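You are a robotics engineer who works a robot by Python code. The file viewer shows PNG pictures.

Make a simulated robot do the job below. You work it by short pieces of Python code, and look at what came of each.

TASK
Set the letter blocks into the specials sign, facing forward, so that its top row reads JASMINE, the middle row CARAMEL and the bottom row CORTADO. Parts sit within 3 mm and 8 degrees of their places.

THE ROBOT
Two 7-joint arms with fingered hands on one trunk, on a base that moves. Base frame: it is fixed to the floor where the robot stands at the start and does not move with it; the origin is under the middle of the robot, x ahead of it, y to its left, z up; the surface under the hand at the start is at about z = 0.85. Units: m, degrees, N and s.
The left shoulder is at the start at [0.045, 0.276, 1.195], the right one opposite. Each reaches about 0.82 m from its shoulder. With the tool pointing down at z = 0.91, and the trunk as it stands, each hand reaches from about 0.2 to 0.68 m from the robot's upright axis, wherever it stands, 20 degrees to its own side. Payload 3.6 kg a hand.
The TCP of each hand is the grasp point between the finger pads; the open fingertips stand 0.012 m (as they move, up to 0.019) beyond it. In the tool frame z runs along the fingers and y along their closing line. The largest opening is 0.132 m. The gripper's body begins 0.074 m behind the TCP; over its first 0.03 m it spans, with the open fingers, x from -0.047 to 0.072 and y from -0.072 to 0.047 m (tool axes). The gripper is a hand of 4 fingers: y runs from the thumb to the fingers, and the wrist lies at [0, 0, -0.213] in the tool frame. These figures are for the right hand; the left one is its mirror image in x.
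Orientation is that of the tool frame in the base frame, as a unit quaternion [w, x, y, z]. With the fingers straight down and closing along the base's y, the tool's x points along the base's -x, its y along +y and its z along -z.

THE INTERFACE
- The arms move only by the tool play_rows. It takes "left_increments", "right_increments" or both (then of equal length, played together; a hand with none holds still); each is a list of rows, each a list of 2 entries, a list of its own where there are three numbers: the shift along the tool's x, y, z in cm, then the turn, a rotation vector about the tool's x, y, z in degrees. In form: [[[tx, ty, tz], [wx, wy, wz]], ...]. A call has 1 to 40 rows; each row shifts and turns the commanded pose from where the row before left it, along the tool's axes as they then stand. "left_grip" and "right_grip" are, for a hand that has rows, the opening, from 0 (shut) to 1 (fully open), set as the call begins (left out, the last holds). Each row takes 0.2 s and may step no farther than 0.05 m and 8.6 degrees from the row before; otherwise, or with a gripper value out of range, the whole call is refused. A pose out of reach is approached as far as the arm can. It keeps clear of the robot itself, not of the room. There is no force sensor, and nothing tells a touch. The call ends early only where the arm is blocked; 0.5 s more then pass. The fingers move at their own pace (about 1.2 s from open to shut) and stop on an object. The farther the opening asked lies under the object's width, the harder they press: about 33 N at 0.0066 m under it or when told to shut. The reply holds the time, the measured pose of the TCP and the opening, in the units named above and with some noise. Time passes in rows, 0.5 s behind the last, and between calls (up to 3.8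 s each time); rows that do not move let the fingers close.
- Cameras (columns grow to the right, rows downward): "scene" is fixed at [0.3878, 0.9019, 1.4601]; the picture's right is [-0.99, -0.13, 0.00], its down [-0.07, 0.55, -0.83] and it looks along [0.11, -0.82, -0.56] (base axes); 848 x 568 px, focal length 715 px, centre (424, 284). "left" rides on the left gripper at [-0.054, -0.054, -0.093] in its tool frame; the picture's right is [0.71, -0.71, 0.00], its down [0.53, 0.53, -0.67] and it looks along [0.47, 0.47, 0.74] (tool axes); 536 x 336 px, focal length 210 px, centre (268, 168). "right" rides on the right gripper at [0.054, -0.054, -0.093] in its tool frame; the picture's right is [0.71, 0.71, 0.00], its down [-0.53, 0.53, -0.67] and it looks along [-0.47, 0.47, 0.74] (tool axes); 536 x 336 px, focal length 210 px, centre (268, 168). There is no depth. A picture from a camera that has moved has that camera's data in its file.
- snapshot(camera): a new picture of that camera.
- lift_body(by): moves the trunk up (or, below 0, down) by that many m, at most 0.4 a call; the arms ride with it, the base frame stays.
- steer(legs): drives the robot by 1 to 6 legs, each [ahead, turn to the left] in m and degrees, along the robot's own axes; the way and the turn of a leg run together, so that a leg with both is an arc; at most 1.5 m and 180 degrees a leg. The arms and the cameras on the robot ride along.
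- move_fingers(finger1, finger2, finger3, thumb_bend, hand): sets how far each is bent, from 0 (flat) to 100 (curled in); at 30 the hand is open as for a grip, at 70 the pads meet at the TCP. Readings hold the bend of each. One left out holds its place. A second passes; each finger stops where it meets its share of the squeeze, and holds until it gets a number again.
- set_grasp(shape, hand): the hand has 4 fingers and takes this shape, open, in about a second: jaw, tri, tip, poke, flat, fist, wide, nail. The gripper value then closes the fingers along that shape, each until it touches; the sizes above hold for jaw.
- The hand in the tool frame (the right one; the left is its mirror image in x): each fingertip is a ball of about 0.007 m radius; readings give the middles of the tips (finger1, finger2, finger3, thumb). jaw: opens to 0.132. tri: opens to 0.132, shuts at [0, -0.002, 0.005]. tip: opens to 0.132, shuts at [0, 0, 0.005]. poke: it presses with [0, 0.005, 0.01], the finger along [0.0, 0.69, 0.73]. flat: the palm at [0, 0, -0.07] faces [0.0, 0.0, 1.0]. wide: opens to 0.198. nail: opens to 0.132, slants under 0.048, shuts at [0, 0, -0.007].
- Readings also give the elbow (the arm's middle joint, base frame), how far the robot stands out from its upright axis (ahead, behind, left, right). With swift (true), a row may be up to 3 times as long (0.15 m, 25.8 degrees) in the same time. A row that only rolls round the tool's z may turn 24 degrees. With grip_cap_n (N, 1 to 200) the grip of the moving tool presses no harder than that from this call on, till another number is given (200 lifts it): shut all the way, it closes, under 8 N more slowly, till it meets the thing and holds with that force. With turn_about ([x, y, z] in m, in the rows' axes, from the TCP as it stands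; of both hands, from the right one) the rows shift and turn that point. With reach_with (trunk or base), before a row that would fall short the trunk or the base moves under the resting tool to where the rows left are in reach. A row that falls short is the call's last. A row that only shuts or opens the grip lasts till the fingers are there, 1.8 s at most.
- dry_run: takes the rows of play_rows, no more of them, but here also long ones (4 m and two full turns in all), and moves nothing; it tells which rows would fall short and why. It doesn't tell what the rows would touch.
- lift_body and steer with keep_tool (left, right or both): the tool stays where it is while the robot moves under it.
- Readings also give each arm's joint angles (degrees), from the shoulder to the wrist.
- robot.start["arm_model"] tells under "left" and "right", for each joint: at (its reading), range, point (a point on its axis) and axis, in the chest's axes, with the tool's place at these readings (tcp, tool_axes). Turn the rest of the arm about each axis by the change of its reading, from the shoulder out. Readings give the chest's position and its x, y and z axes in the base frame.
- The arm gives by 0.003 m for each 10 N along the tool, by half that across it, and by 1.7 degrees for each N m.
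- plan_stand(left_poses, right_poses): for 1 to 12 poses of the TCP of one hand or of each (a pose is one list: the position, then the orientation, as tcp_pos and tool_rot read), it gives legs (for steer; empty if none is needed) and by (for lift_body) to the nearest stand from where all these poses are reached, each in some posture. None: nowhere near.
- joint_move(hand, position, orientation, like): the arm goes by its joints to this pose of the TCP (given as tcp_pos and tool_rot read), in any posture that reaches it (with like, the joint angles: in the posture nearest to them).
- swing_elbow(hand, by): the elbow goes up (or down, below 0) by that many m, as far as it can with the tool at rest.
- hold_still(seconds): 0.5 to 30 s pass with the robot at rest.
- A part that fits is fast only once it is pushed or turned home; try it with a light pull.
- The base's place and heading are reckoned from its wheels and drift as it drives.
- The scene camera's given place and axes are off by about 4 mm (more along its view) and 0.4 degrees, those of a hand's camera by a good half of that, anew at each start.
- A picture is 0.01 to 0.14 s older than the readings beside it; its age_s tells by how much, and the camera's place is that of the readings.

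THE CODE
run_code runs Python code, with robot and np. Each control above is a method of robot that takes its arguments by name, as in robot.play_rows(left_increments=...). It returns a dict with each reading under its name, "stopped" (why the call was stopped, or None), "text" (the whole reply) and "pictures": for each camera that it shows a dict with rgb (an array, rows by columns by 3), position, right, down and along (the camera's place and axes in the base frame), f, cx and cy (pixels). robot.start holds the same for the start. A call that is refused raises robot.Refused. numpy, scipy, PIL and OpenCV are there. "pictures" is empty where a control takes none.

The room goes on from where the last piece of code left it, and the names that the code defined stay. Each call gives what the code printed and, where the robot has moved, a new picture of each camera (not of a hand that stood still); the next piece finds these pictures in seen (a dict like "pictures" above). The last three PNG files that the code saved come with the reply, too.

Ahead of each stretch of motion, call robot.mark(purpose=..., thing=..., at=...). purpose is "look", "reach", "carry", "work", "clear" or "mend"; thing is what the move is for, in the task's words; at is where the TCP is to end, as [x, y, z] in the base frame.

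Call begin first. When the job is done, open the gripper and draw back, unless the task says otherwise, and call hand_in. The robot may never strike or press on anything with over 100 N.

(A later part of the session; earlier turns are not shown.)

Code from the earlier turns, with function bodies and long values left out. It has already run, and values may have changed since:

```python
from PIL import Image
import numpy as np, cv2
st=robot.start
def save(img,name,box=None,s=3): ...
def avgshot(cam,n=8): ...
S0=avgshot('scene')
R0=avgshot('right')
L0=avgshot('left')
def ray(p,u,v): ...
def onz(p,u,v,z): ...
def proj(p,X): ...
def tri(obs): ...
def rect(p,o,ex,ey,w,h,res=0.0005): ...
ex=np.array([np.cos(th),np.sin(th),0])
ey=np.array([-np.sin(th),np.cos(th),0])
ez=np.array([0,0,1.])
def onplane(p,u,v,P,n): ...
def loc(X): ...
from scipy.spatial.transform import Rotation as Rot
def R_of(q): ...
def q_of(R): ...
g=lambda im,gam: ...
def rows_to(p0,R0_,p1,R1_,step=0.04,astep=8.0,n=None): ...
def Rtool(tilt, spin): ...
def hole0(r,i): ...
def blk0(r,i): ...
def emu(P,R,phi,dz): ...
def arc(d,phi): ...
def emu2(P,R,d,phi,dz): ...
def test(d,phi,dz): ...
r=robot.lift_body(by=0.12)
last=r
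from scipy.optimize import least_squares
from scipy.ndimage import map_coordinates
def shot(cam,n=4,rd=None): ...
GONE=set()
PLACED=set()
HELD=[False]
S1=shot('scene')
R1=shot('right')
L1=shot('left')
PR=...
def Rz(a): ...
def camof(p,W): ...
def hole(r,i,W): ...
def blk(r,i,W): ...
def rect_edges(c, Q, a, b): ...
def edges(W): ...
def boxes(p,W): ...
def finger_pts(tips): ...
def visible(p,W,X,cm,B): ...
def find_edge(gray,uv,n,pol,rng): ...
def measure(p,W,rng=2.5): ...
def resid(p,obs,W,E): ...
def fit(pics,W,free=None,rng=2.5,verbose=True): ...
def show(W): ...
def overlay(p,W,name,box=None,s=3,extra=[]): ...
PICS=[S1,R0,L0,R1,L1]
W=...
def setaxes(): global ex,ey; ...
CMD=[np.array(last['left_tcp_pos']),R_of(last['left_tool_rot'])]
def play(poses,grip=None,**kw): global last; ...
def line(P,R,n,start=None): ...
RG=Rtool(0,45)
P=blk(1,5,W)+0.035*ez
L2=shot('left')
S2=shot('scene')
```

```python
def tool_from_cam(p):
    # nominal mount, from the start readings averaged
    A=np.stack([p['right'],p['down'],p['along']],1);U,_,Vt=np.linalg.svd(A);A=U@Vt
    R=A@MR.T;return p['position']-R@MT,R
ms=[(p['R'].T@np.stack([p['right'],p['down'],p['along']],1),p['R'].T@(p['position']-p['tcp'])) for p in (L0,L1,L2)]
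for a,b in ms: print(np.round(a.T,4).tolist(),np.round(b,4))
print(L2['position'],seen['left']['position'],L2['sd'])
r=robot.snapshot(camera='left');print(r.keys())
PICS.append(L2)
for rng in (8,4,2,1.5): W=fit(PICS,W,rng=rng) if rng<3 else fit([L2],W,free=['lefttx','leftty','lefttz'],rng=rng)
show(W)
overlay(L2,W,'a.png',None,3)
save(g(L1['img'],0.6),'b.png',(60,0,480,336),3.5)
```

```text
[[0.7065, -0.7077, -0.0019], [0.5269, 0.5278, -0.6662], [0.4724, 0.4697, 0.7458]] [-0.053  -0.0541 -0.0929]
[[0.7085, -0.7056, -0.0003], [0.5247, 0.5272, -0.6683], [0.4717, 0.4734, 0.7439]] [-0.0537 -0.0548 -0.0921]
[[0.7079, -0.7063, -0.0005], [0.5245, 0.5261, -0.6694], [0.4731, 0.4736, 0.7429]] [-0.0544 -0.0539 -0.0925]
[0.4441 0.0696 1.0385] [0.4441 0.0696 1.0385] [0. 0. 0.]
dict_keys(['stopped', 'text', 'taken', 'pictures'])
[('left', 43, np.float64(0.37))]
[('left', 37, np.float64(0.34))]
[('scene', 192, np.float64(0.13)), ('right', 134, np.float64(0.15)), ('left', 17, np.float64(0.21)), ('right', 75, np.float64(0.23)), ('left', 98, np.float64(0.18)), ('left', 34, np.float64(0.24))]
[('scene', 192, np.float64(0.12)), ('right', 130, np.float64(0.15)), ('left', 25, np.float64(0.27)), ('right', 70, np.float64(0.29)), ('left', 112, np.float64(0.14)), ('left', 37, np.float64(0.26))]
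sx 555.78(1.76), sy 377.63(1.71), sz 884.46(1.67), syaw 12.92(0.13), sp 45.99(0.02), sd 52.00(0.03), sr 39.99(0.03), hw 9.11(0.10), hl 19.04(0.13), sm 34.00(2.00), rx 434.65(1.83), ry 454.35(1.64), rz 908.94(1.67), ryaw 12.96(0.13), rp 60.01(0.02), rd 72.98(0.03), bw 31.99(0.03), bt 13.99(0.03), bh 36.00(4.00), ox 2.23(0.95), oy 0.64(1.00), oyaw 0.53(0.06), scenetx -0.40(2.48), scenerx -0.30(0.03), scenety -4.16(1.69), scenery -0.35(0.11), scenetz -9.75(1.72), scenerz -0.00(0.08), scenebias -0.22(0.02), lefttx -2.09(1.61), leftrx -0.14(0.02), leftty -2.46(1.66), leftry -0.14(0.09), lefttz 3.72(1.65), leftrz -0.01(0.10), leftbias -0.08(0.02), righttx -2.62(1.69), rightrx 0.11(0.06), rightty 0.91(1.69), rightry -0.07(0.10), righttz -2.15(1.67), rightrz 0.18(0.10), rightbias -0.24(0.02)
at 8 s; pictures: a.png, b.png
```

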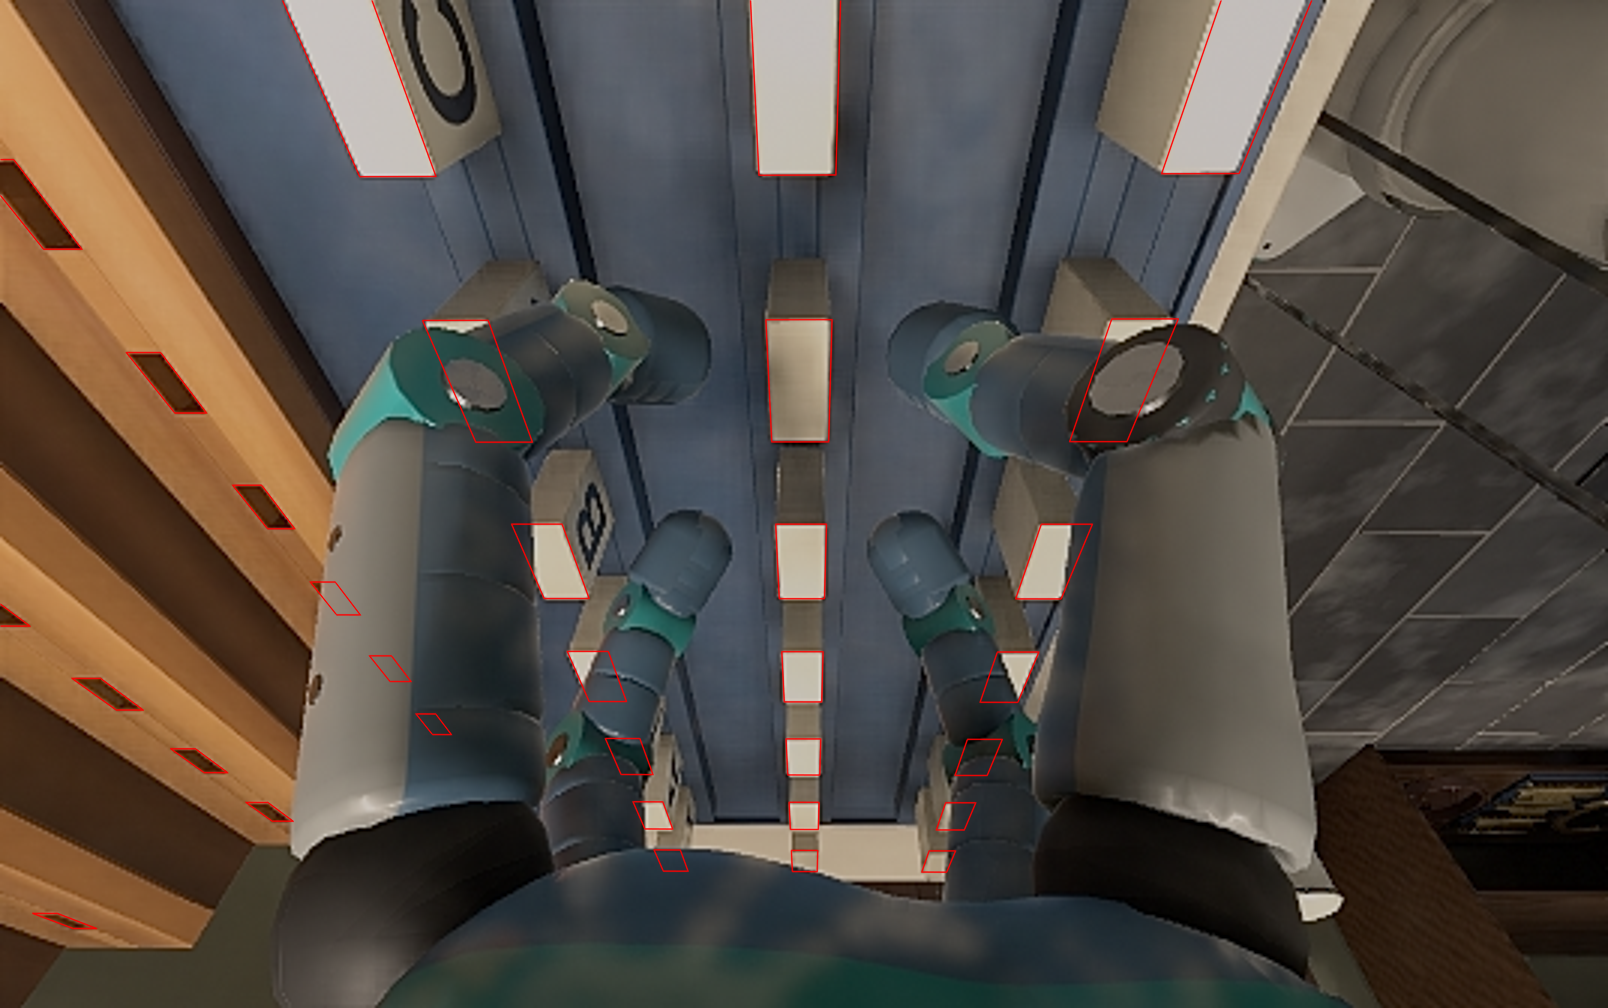

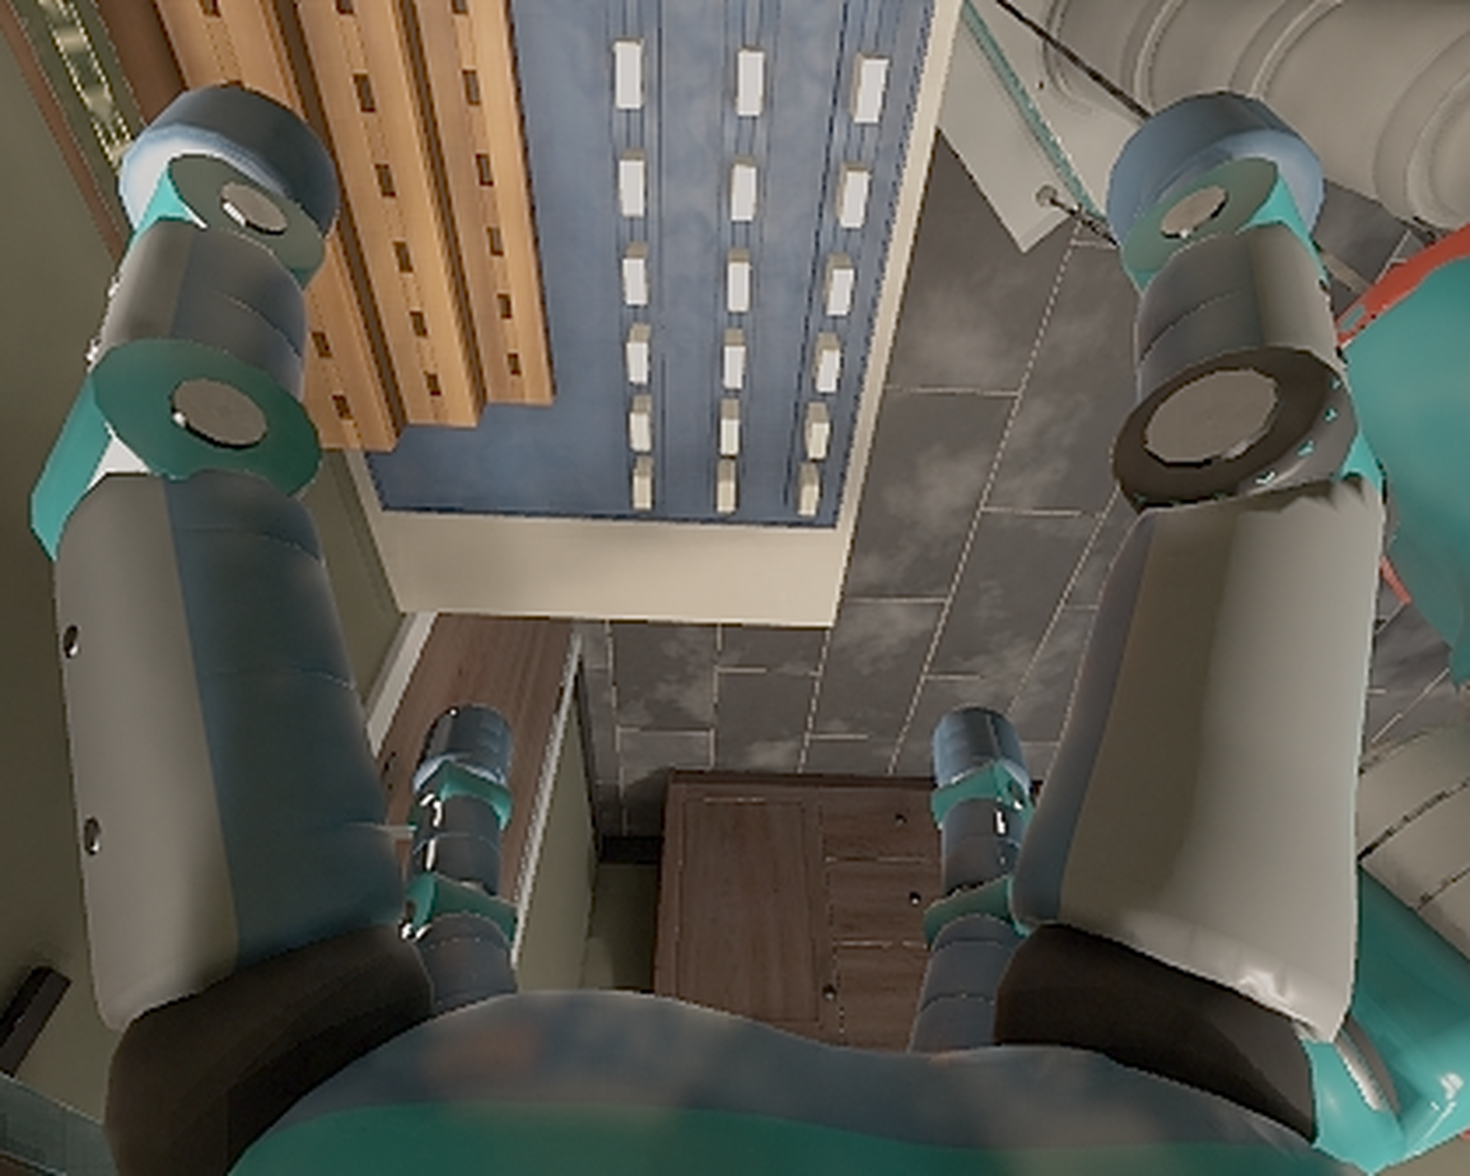

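```python
c45=np.sqrt(.5);el=np.arctan2(0.6687,0.7436)
MR=np.array([[c45,-c45,0],[np.cos(el)*c45,np.cos(el)*c45,-np.sin(el)],[np.sin(el)*c45,np.sin(el)*c45,np.cos(el)]]).T
MT=np.array([-0.0538,-0.0541,-0.0926])
TC=dict(position=MT,right=MR[:,0],down=MR[:,1],along=MR[:,2],f=210.1,cx=268,cy=168)
for h in (0.007,0.008):
  print(h)
  for nm,(u,v),ax in [('f1 mid open',(60+220/3.5,412/3.5),1),('f1 dist open',(60+254/3.5,207/3.5),1),('th mid open',(60+1210/3.5,416/3.5),0),('th dist open',(60+1194/3.5,212/3.5),0),
    ('f1 mid',(474/3,384/3),1),('f1 dist',(609/3,317/3),1),('th mid',(1135/3,378/3),0),('th dist',(962/3,355/3),0)]:
    n=np.eye(3)[ax];print(nm,np.round(onplane(TC,u,v,-h*n,n)*1000,1))
def draw_balls(p,cm,pts,rad,name,box,s):
    im=np.array(Image.fromarray(g(p['img'],0.6)).crop(box).resize(((box[2]-box[0])*s,(box[3]-box[1])*s),Image.BICUBIC))
    for t in pts:
        d=t-cm['position'];L=np.linalg.norm(d);d/=L;a=np.cross(d,[0.3,0.5,0.1]);a/=np.linalg.norm(a);b=np.cross(d,a)
        ph=np.linspace(0,6.283,60);rr=rad/np.sqrt(1-(rad/L)**2)
        uv=(proj(cm,t+rr*(np.cos(ph)[:,None]*a+np.sin(ph)[:,None]*b))-box[:2])*s
        cv2.polylines(im,[uv.astype(np.int32)],True,(255,0,0),1,cv2.LINE_AA)
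    Image.fromarray(im).save(name)
T4=lambda r:np.array([[-r,0,.005],[0,r,.005],[r,0,.005],[0,-r,.005]])
draw_balls(L2,TC,T4(0.0303),0.007,'a.png',(170,80,366,240),7)
draw_balls(L1,TC,T4(0.073),0.007,'b.png',(80,10,460,260),4)
draw_balls(S2,camof(S2,W),L2['tcp']+T4(0.0303)@L2['R'].T,0.007,'c.png',(420,220,530,330),10)
```

```text
0.007
f1 mid open [-61.8  -7.  -41.7]
f1 dist open [-72.1  -7.  -14.4]
th mid open [ -7.  -60.6 -40.8]
th dist open [ -7.  -71.6 -14.7]
f1 mid [-53.6  -7.  -37.4]
f1 dist [-45.2  -7.   -9.8]
th mid [ -7.  -54.3 -37. ]
th dist [ -7.  -38.9 -12.3]
0.008
f1 mid open [-61.6  -8.  -42.7]
f1 dist open [-71.7  -8.  -16. ]
th mid open [ -8.  -60.5 -41.9]
th dist open [ -8.  -71.2 -16.4]
f1 mid [-53.6  -8.  -38.6]
f1 dist [-45.4  -8.  -11.5]
th mid [ -8.  -54.3 -38.2]
th dist [ -8.  -39.2 -14.1]
at 8 s; pictures: a.png, b.png, c.png
```

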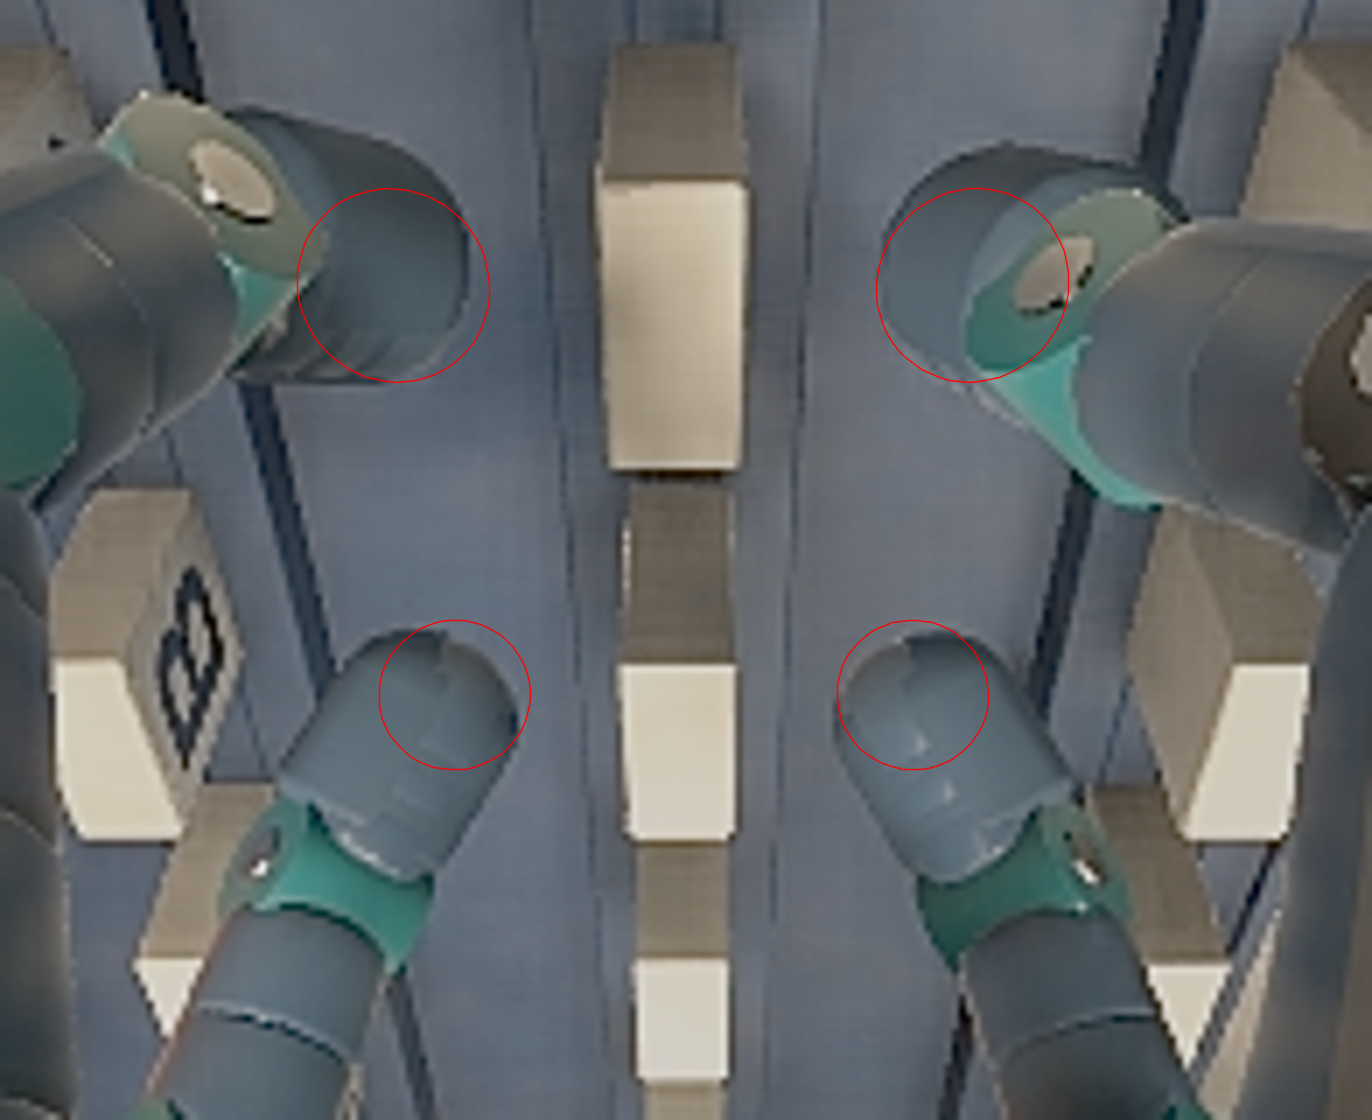

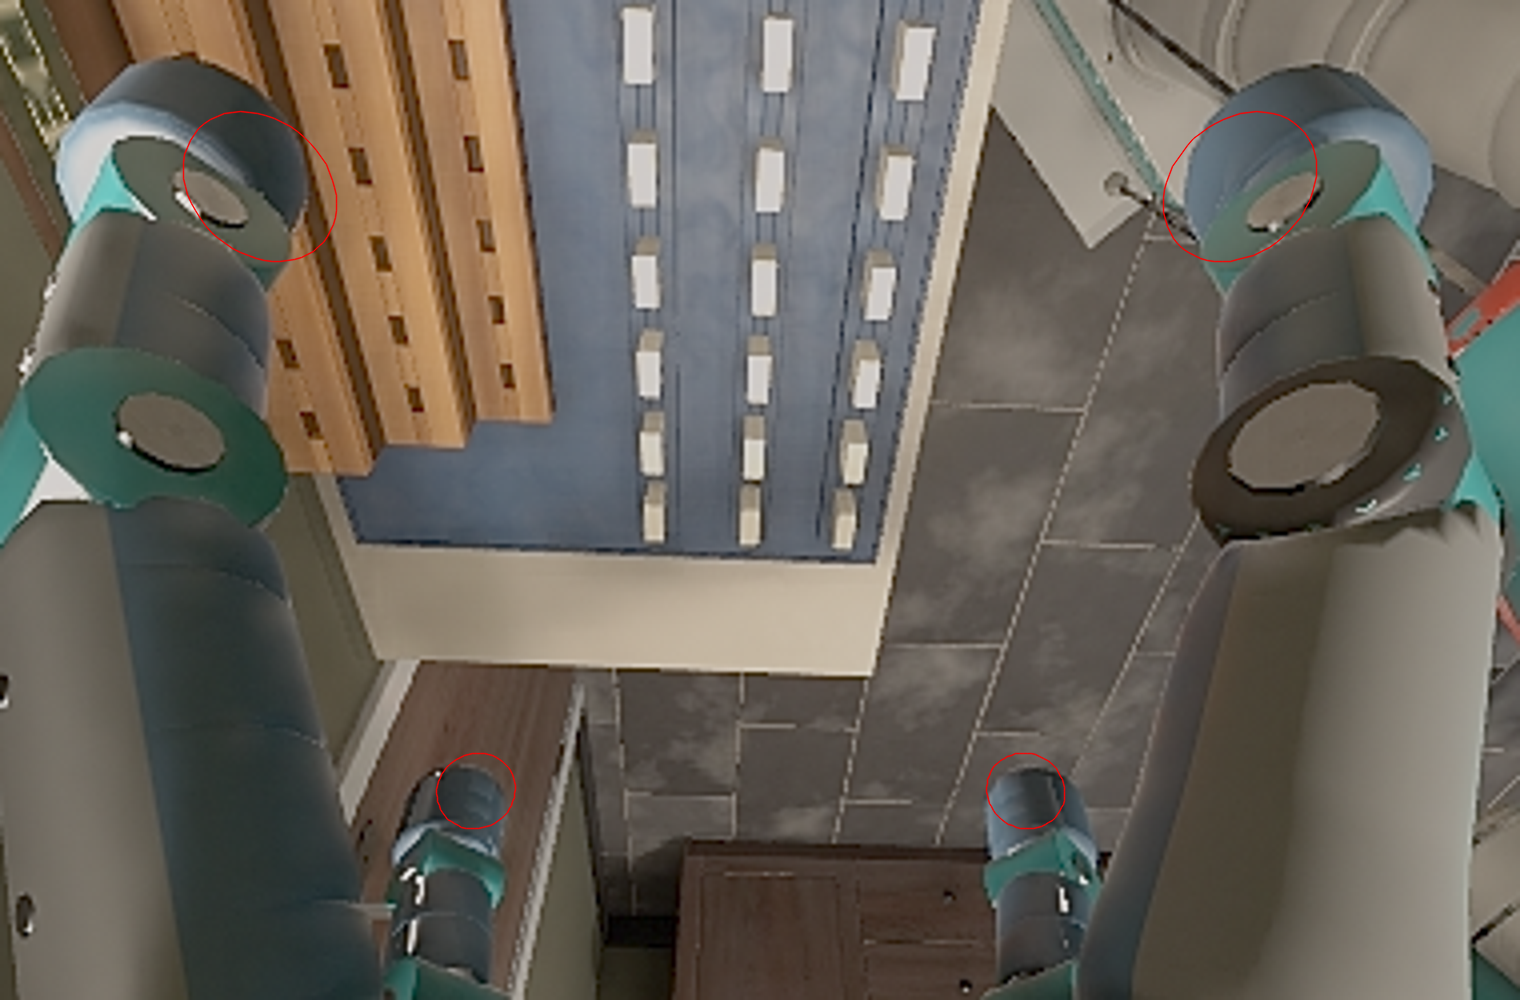

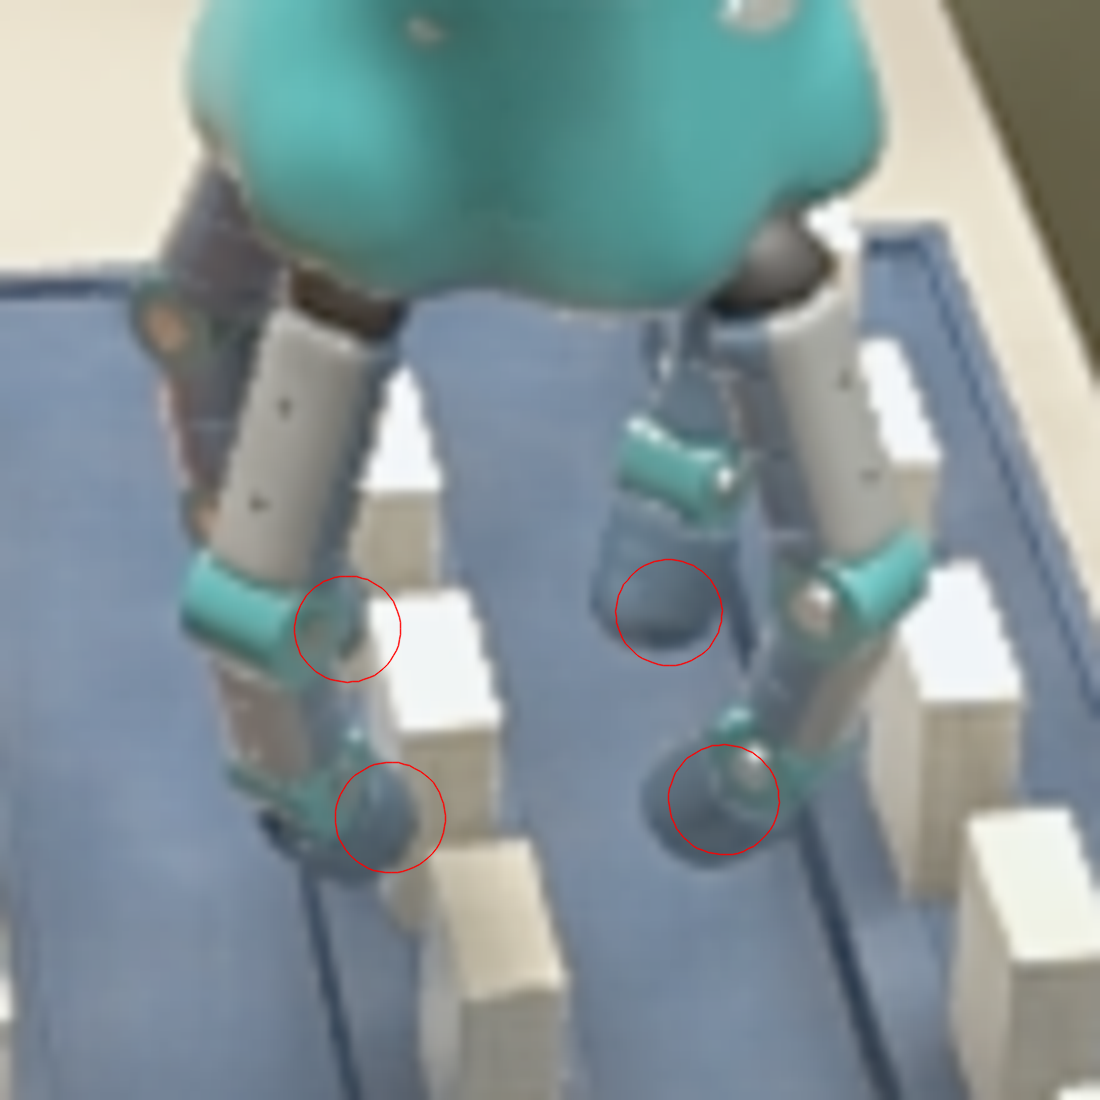

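```python
def refine_hub(p,u,v,r):
    s=8;box=(int(u-r-4),int(v-r-4),int(u+r+5),int(v+r+5))
    im=np.array(Image.fromarray(g(p['img'],0.6)).crop(box).resize((240,240),Image.BICUBIC));k=240/(box[2]-box[0]),240/(box[3]-box[1])
    cv2.drawMarker(im,(int((u-box[0])*k[0]),int((v-box[1])*k[1])),(255,0,0),cv2.MARKER_CROSS,14,1);return im
HUB=[(L1,'mo',0,(122.9,117.7)),(L1,'do',0,(132.6,59.1)),(L2,'mc',0,(158.0,128.0)),(L2,'dc',0,(203.1,105.8)),(L2,'dc',1,(207.1,202.4)),(L2,'dc',2,(324.7,202.4)),(L2,'mc',1,(185.6,249.7)),
 (S0,'mo',0,(468.5,97.8)),(S0,'do',0,(455.2,128.7)),(S0,'mo',2,(620.5,103.7)),(S0,'do',2,(628.3,136.3)),
 (S2,'mc',0,(436.6,252.7)),(S2,'mc',2,(501.6,280.5)),(S2,'dc',2,(495.2,296.5)),(S2,'mc',1,(451.8,283.0))]
ims=[refine_hub(p,u,v,12 if p['cam']=='left' and f==0 else 4) for p,_,f,(u,v) in HUB]+[np.zeros((240,240,3),np.uint8)]*3
Image.fromarray(np.vstack([np.hstack(ims[i:i+6]) for i in (0,6,12)])).save('a.png')
UD=np.array([[-1,0,0],[0,1,0],[1,0,0],[0,-1,0.]])
def mount(x):
    A=MR@Rot.from_rotvec(x[3:6]).as_matrix();return dict(position=MT+MR@x[:3],right=A[:,0],down=A[:,1],along=A[:,2],f=210.1,cx=268,cy=168)
def fh(x):
    J=dict(mo=x[6:8],do=x[8:10],mc=x[10:12],dc=x[12:14]);hh=dict(m=x[14],d=x[15]);out=[]
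    for p,j,f,uv in HUB:
        u=UD[f];n=np.cross(u,[0,0,1.]);X=u*J[j][0]+[0,0,J[j][1]]
        if p['cam']=='left':
            cm=mount(x);n=n*np.sign(n@(cm['position']-X));out+=list((proj(cm,X+n*hh[j[0]])-uv)/0.5)
        else:
            cm=camof(p,W);q=L0 if p is S0 else L2;t=x[16:19] if p is S0 else x[19:22]
            n=n*np.sign((q['R']@n)@(cm['position']-q['tcp']));out+=list((proj(cm,q['tcp']+t+q['R']@(X+n*hh[j[0]]))-uv)/0.4)
    cm=camof(S0,W)
    for f,uv in [(0,(450.5,153.6)),(2,(631.0,162.6)),(1,(539.6,199.3))]:
        c=L0['tcp']+x[16:19]+L0['R']@(UD[f]*0.073+[0,0,0.005]);out.append(((proj(cm,c)[1]+0.007*715/((c-cm['position'])@cm['along']))-uv[1])/0.7)
    out+=list(x[:3]/[.002,.002,.004])+list(x[3:6]/.004)+[(x[14]-.008)/.001,(x[15]-.007)/.001]+list(x[16:22]/.004)
    return np.array(out)
x0=np.array([0,0,0,0,0,0,.06,-.038,.07,-.011,.054,-.034,.045,-.007,.008,.007,0,0,0,0,0,0.])
s=least_squares(fh,x0,x_scale=1e-3,loss='soft_l1');print(np.round(s.x*1000,1));print(np.round(np.sqrt(np.diag(np.linalg.inv(s.jac.T@s.jac)))*1000,1));print(np.round(s.fun,1))
MX=s.x[:6].copy()
draw_balls(L2,mount(MX),T4(0.0303),0.007,'b.png',(170,80,366,240),7)
draw_balls(L1,mount(MX),T4(0.073),0.007,'c.png',(80,10,460,260),4)
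```

```text
[  0.7  -0.6   4.4   2.1   1.4  -3.5  59.2 -40.   69.3 -13.2  51.3 -36.
  43.1  -8.6   7.6   7.1   0.8   4.7   1.2   3.6  -2.2  -0.1]
[0.4 0.5 1.  3.9 3.6 3.7 0.4 0.7 0.5 0.6 0.3 0.7 0.3 0.7 0.3 0.3 0.2 3.8
 1.8 0.3 3.5 2.4]
[ 0.  -0.4 -0.3  0.3  0.2  0.3 -0.3  0.5 -0.3 -1.2  1.2 -0.4 -0.   0.1
  0.2 -0.7  0.2 -0.1 -0.4 -0.   0.   0.7 -0.2 -0.6  0.4  0.5  0.2 -0.5
 -0.4  0.7  0.7  0.5 -1.1  0.3 -0.3  1.1  0.5  0.3 -0.9 -0.4  0.1  0.2
  1.2  0.3  0.9 -0.6 -0. ]
at 8 s; pictures: a.png, b.png, c.png
```

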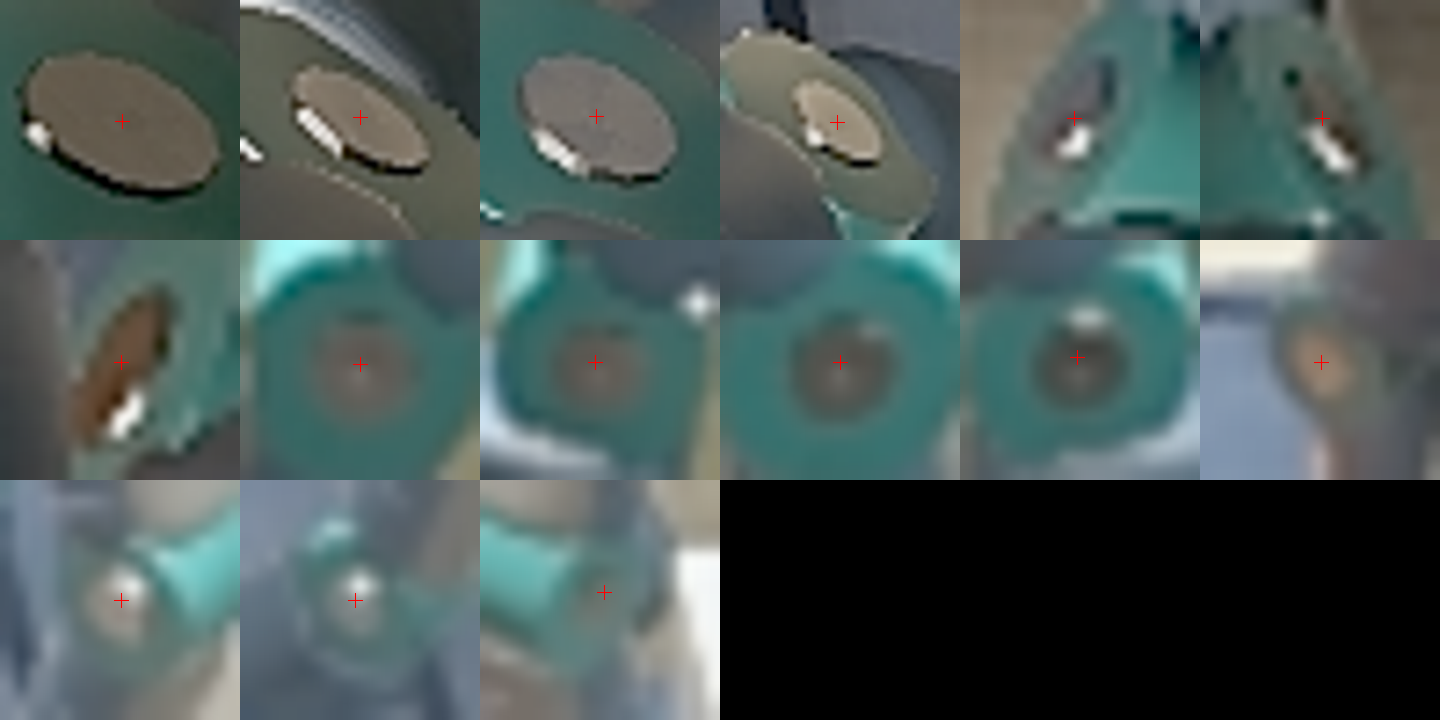

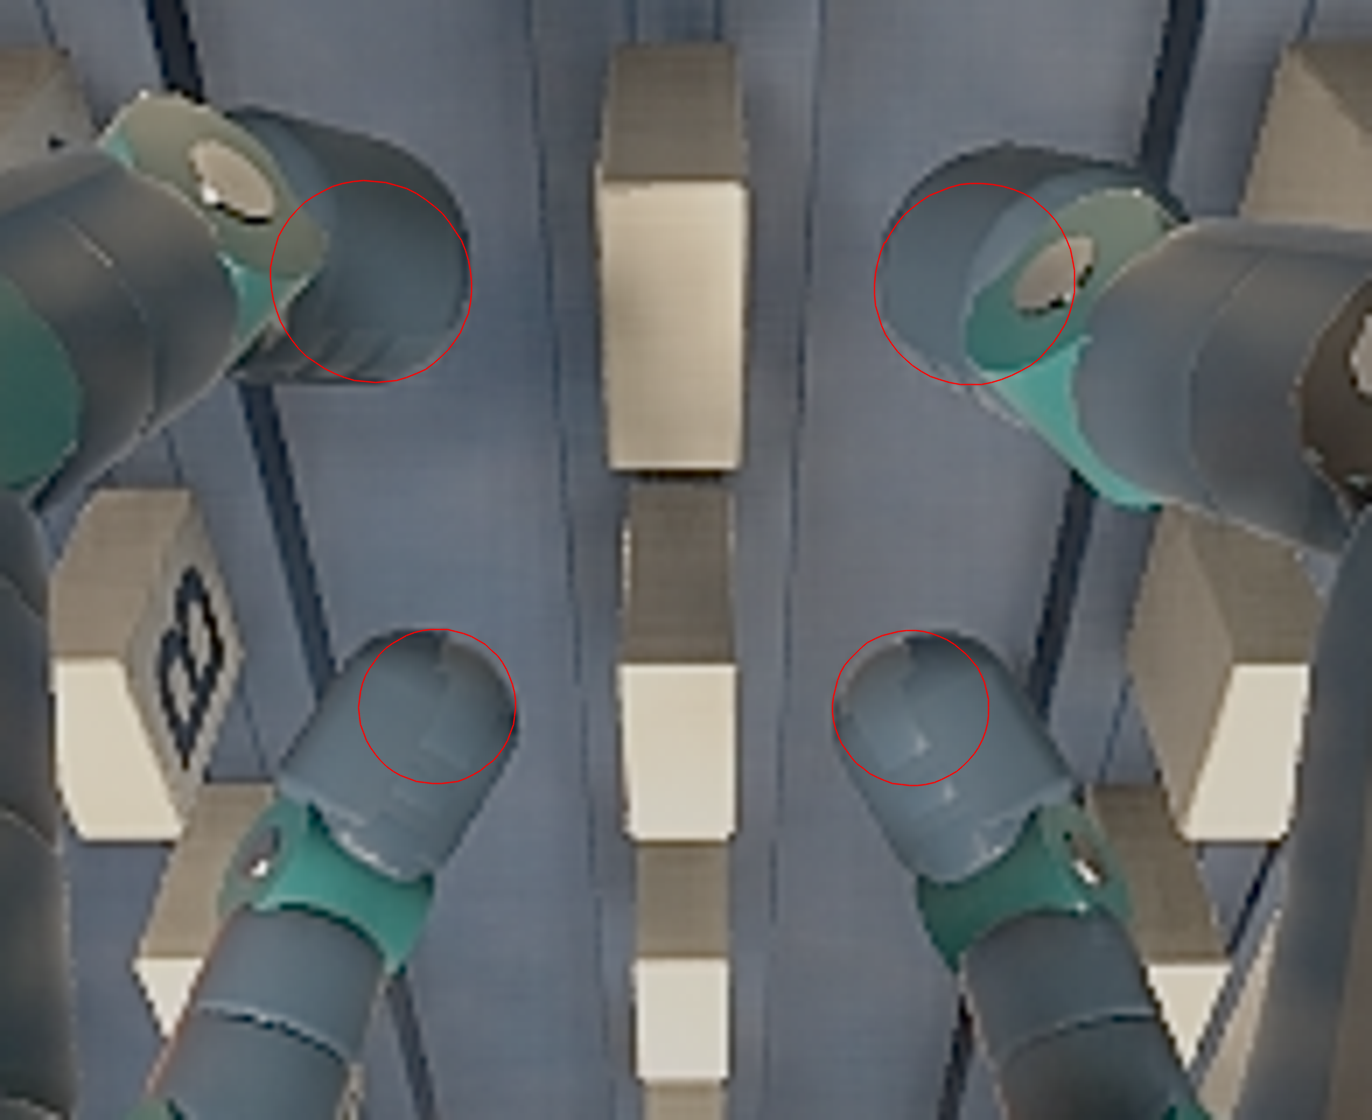

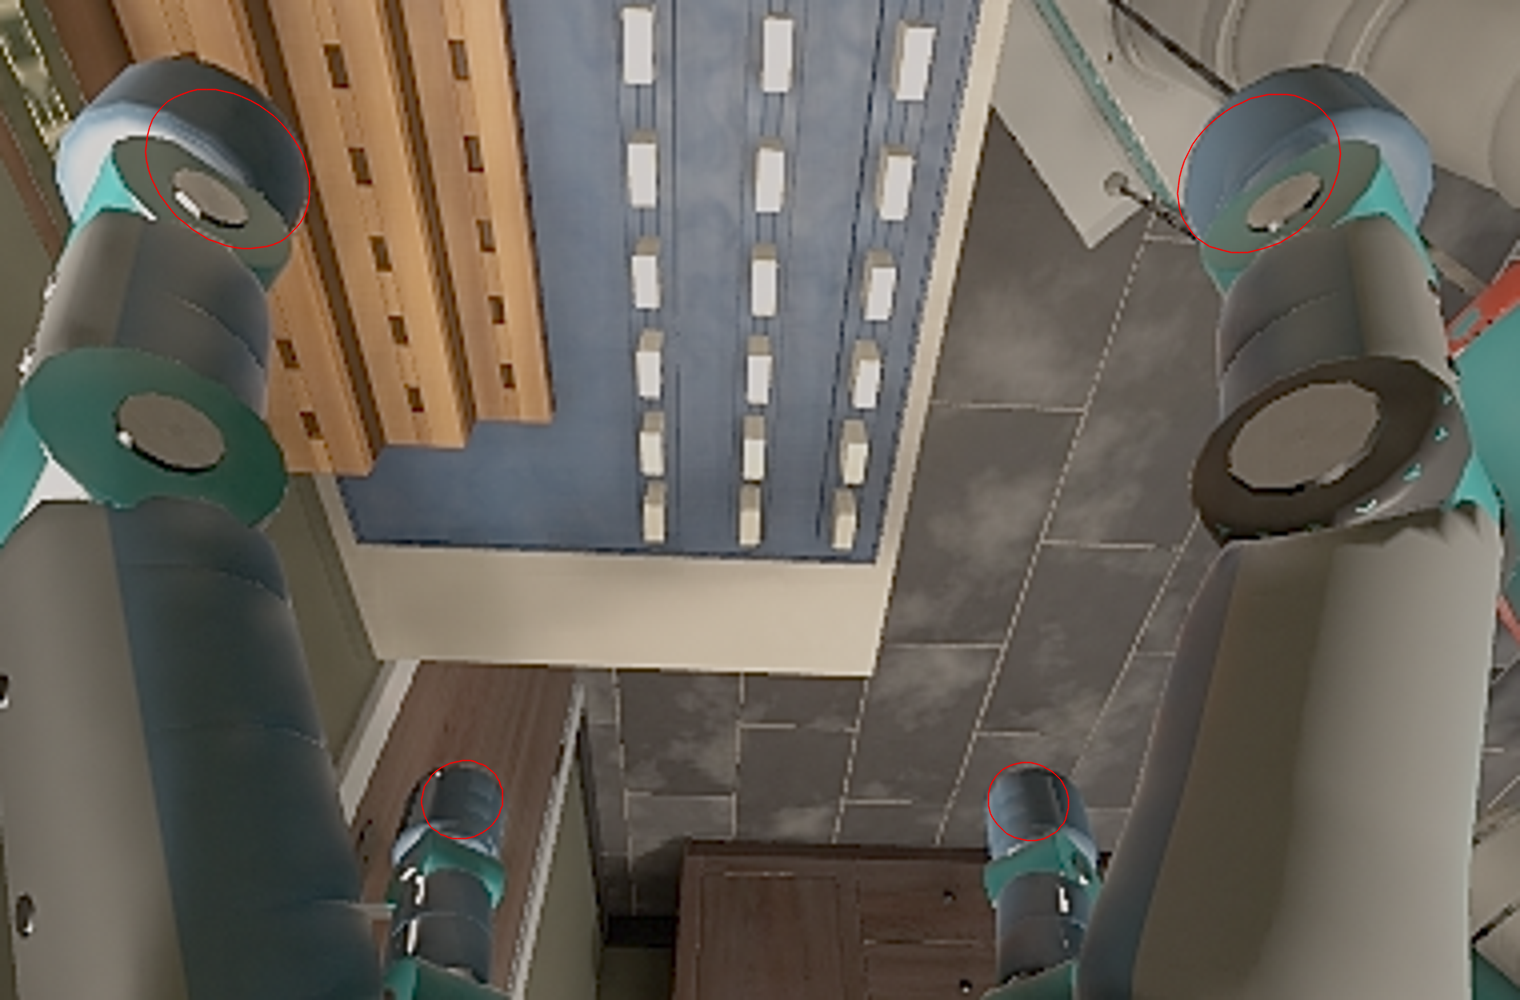

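```python
for k,v in zip(['lefttx','leftty','lefttz'],MX[:3]): PR[k]=(v,1e-6)
for k,v in zip(['leftrx','leftry','leftrz'],MX[3:]): PR[k]=(v,1e-6)
D6=['tx','ty','tz','rx','ry','rz']
def camof(p,W):
    c=p['cam'];A=np.stack([p['right'],p['down'],p['along']],1)
    U,_,Vt=np.linalg.svd(A);A=U@Vt
    d=np.array([W[c+k]+W.get(p.get('id','')+k+'_',0) for k in D6])
    pos=p['position']+A@d[:3];A=A@Rot.from_rotvec(d[3:]).as_matrix()
    if p['pre'] and c!='scene':
        Q=Rz(W['oyaw']);pos=Q@pos+[W['ox'],W['oy'],0];A=Q@A
    return dict(position=pos,right=A[:,0],down=A[:,1],along=A[:,2],f=p['f'],cx=p['cx'],cy=p['cy'],rgb=p['rgb'])
NID=[0]
def own(p,st_=0.001,sr_=0.004):
    NID[0]+=1;p['id']='p%d'%NID[0];ks=[p['id']+k+'_' for k in D6]
    for k,s in zip(ks,[st_]*3+[sr_]*3): PR[k]=(0,s);W[k]=0
    p['keys']=ks;return ks
for p in (L0,R0,R1,L1): own(p,0.002,0.004)
own(L2,0.0003,0.003)
# carry the old mount values over into the pictures' own terms, so the start stays matched
for p in (L0,L1,L2):
    for k in D6: W[p['id']+k+'_']=W['left'+k]-PR['left'+k][0]
for k in D6: W['left'+k]=PR['left'+k][0]
for rng in (2,2,1.5): W=fit(PICS,W,rng=rng)
setaxes()
def show(W): print(', '.join('%s %.2f(%.2f)'%(k,*(np.array([W[k],W['_sd'].get(k,0)])*(57.3 if 'yaw' in k else 1 if 'bias' in k else 1000))) for k in ['sx','sy','sz','syaw','hw','hl','rx','ry','rz','ryaw','leftbias']))
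show(W)
AX=lambda:np.stack([ex,ey,ez],1)
MC=mount(MX);MCR=np.stack([MC['right'],MC['down'],MC['along']],1)
def vpose(p,W):
    cm=camof(p,W);R=np.stack([cm['right'],cm['down'],cm['along']],1)@MCR.T
    return cm['position']-R@MC['position'],R
def dpose(a,b): return np.round((a[0]-b[0])@AX()*1000,2),np.round(np.degrees(Rot.from_matrix(a[1]@b[1].T).as_rotvec())@AX(),2)
for p in (L0,L1,L2): print('vision - reading',dpose(vpose(p,W),tool_from_cam(p)),dpose(vpose(p,W),(p['tcp'],p['R'])))
print('vision - cmd',dpose(vpose(L2,W),CMD))
PINCH=np.array([-0.0157,0.0157,0.005])
def grasp_pose(b,tilt,d=0.004):
    R=Rtool(tilt,45);return blk(*b,W)-d*ez-R@PINCH,R
def to_cmd(T,V):
    # command that should bring the seen pose V to T
    return CMD[0]+T[0]-V[0],T[1]@V[1].T@CMD[1]
for nm,b,h,t in [('S',(2,6),(2,2),8),('N',(2,0),(2,5),8),('O',(2,2),(0,6),0),('O',(2,1),(0,1),0),('R',(2,4),(1,2),0),('O',(2,2),(0,6),8),('R',(2,4),(1,2),8),('E',(0,8),(2,6),8),('M',(1,8),(1,6),0)]:
    G,R=grasp_pose(b,t);Hh=G-blk(*b,W)+hole(*h,W)+0.036*ez;rows=[];p,Rp=CMD
    for P in [G+0.04*ez,G,G+0.035*ez,Hh+0.025*ez,Hh]:
        rows+=rows_to(p,Rp,P,R,n=1);p,Rp=P,R
    print(nm,b,t,robot.dry_run(left_increments=rows)['text'].split('\n')[0][:200])
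```

```text
[('scene', 192, np.float64(0.13)), ('right', 131, np.float64(0.14)), ('left', 31, np.float64(0.13)), ('right', 73, np.float64(0.21)), ('left', 110, np.float64(0.14)), ('left', 33, np.float64(0.26))]
[('scene', 192, np.float64(0.12)), ('right', 126, np.float64(0.14)), ('left', 31, np.float64(0.1)), ('right', 69, np.float64(0.21)), ('left', 115, np.float64(0.13)), ('left', 35, np.float64(0.23))]
[('scene', 192, np.float64(0.12)), ('right', 124, np.float64(0.14)), ('left', 31, np.float64(0.1)), ('right', 69, np.float64(0.21)), ('left', 115, np.float64(0.13)), ('left', 35, np.float64(0.23))]
sx 552.27(0.68), sy 378.85(0.42), sz 884.44(0.44), syaw 13.13(0.11), hw 9.07(0.10), hl 19.02(0.13), rx 430.77(0.79), ry 455.26(0.36), rz 908.95(0.41), ryaw 13.15(0.11), leftbias -0.07(0.02)
vision - reading (array([-0.59,  7.17,  1.15]), array([ 0.17, -0.04,  0.45])) (array([-1.39,  6.94,  1.21]), array([-0.05, -0.05,  0.49]))
vision - reading (array([-0.06,  0.77,  0.14]), array([ 0.16, -0.11, -0.07])) (array([-0.49,  0.28, -0.41]), array([ 0.14, -0.09, -0.19]))
vision - reading (array([0.33, 0.02, 0.01]), array([ 0.07, -0.05, -0.17])) (array([ 0.92, -0.18, -0.06]), array([ 0.12, -0.03, -0.23]))
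vision - cmd (array([-1.46,  1.4 ,  3.2 ]), array([ 0.01, -0.23, -0.34]))
S (2, 6) 8 every row is in reach
N (2, 0) 8 left hand would fall short: row 1 (row 1: joint 1, 4 at its end (1 is at the shoulder); short by 0.047 m and 1.0 degrees; another posture of the arm reaches the last pose; with reach_with the robot lo
O (2, 2) 0 left hand would fall short: row 1, 3 (row 1: joint 4 at its end (1 is at the shoulder); short by 0.028 m and 0.0 degrees; another posture of the arm reaches the last pose; with reach_with the robot lo
O (2, 1) 0 every row is in reach
R (2, 4) 0 every row is in reach
O (2, 2) 8 left hand would fall short: row 1, 2, 3, 4 (row 1: joint 4 at its end (1 is at the shoulder); short by 0.061 m and 3.0 degrees; another posture of the arm reaches the last pose; with reach_with the ro
R (2, 4) 8 left hand would fall short: row 1 (row 1: joint 4 at its end (1 is at the shoulder); short by 0.014 m and 1.0 degrees; another posture of the arm reaches the last pose; with reach_with the robot looks
E (0, 8) 8 every row is in reach
M (1, 8) 0 every row is in reach
at 8 s; pictures: scene
```

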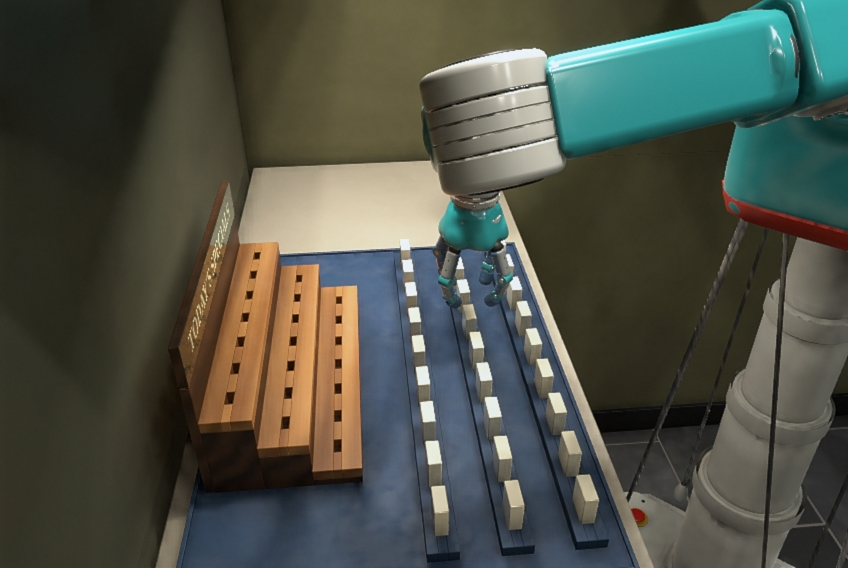

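```python
def look(n=3,rngs=(5,2.5,1.5),verbose=False):
    global W
    p=shot('left',n);ks=own(p,0.0015,0.004)
    for rng in rngs: W=fit([p],W,free=ks,rng=rng,verbose=verbose)
    p['V']=vpose(p,W);p['cmd']=(CMD[0].copy(),CMD[1].copy());p['tcp0']=p['tcp']
    o=measure(p,W,1.5);rs=resid(p,o,W,edges(W))
    print('look: %d edges, res %.2f; vis-read'%(len(o),1.48*np.median(abs(rs))),*dpose(p['V'],tool_from_cam(p)),'vis-cmd',*dpose(p['V'],CMD),'sd',np.round([W['_sd'][k]*1000 for k in ks[:3]],2))
    return p
T=grasp_pose((1,5),8,0.004)
play(line(*to_cmd(T,vpose(L2,W)),5),grip=0.485)
L3=look();S3=shot('scene',3)
print('to target',dpose(T,L3['V']),last['left_fingertips'])
overlay(L3,W,'a.png',None,3);save(S3['rgb'],'b.png',(420,220,540,360),8)
```

```text
t 9.8 rows 5 stop None err mm [-0.3  0.3  2.1] deg [-0.23  0.19 -0.24] open 0.0639 q [53.4, 68.7, -83.6, 123.8, -123.6, 70.7, -18.6] chest [-0.0442, 0.0331, 1.2857]
look: 20 edges, res 0.15; vis-read [0.04 0.68 1.15] [ 0.13  0.   -0.2 ] vis-cmd [-0.9   1.05  2.84] [-0.07  0.14 -0.44] sd [0.21 0.22 0.28]
to target (array([-0.57,  0.35,  0.36]), array([ 0.13, -0.37,  0.11])) [[-0.038, -0.0002, 0.005], [0.0, 0.0382, 0.0053], [0.0383, 0.0001, 0.0049], [0.0006, -0.0397, 0.0053]]
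at 10 s; pictures: scene, left, a.png, b.png
```

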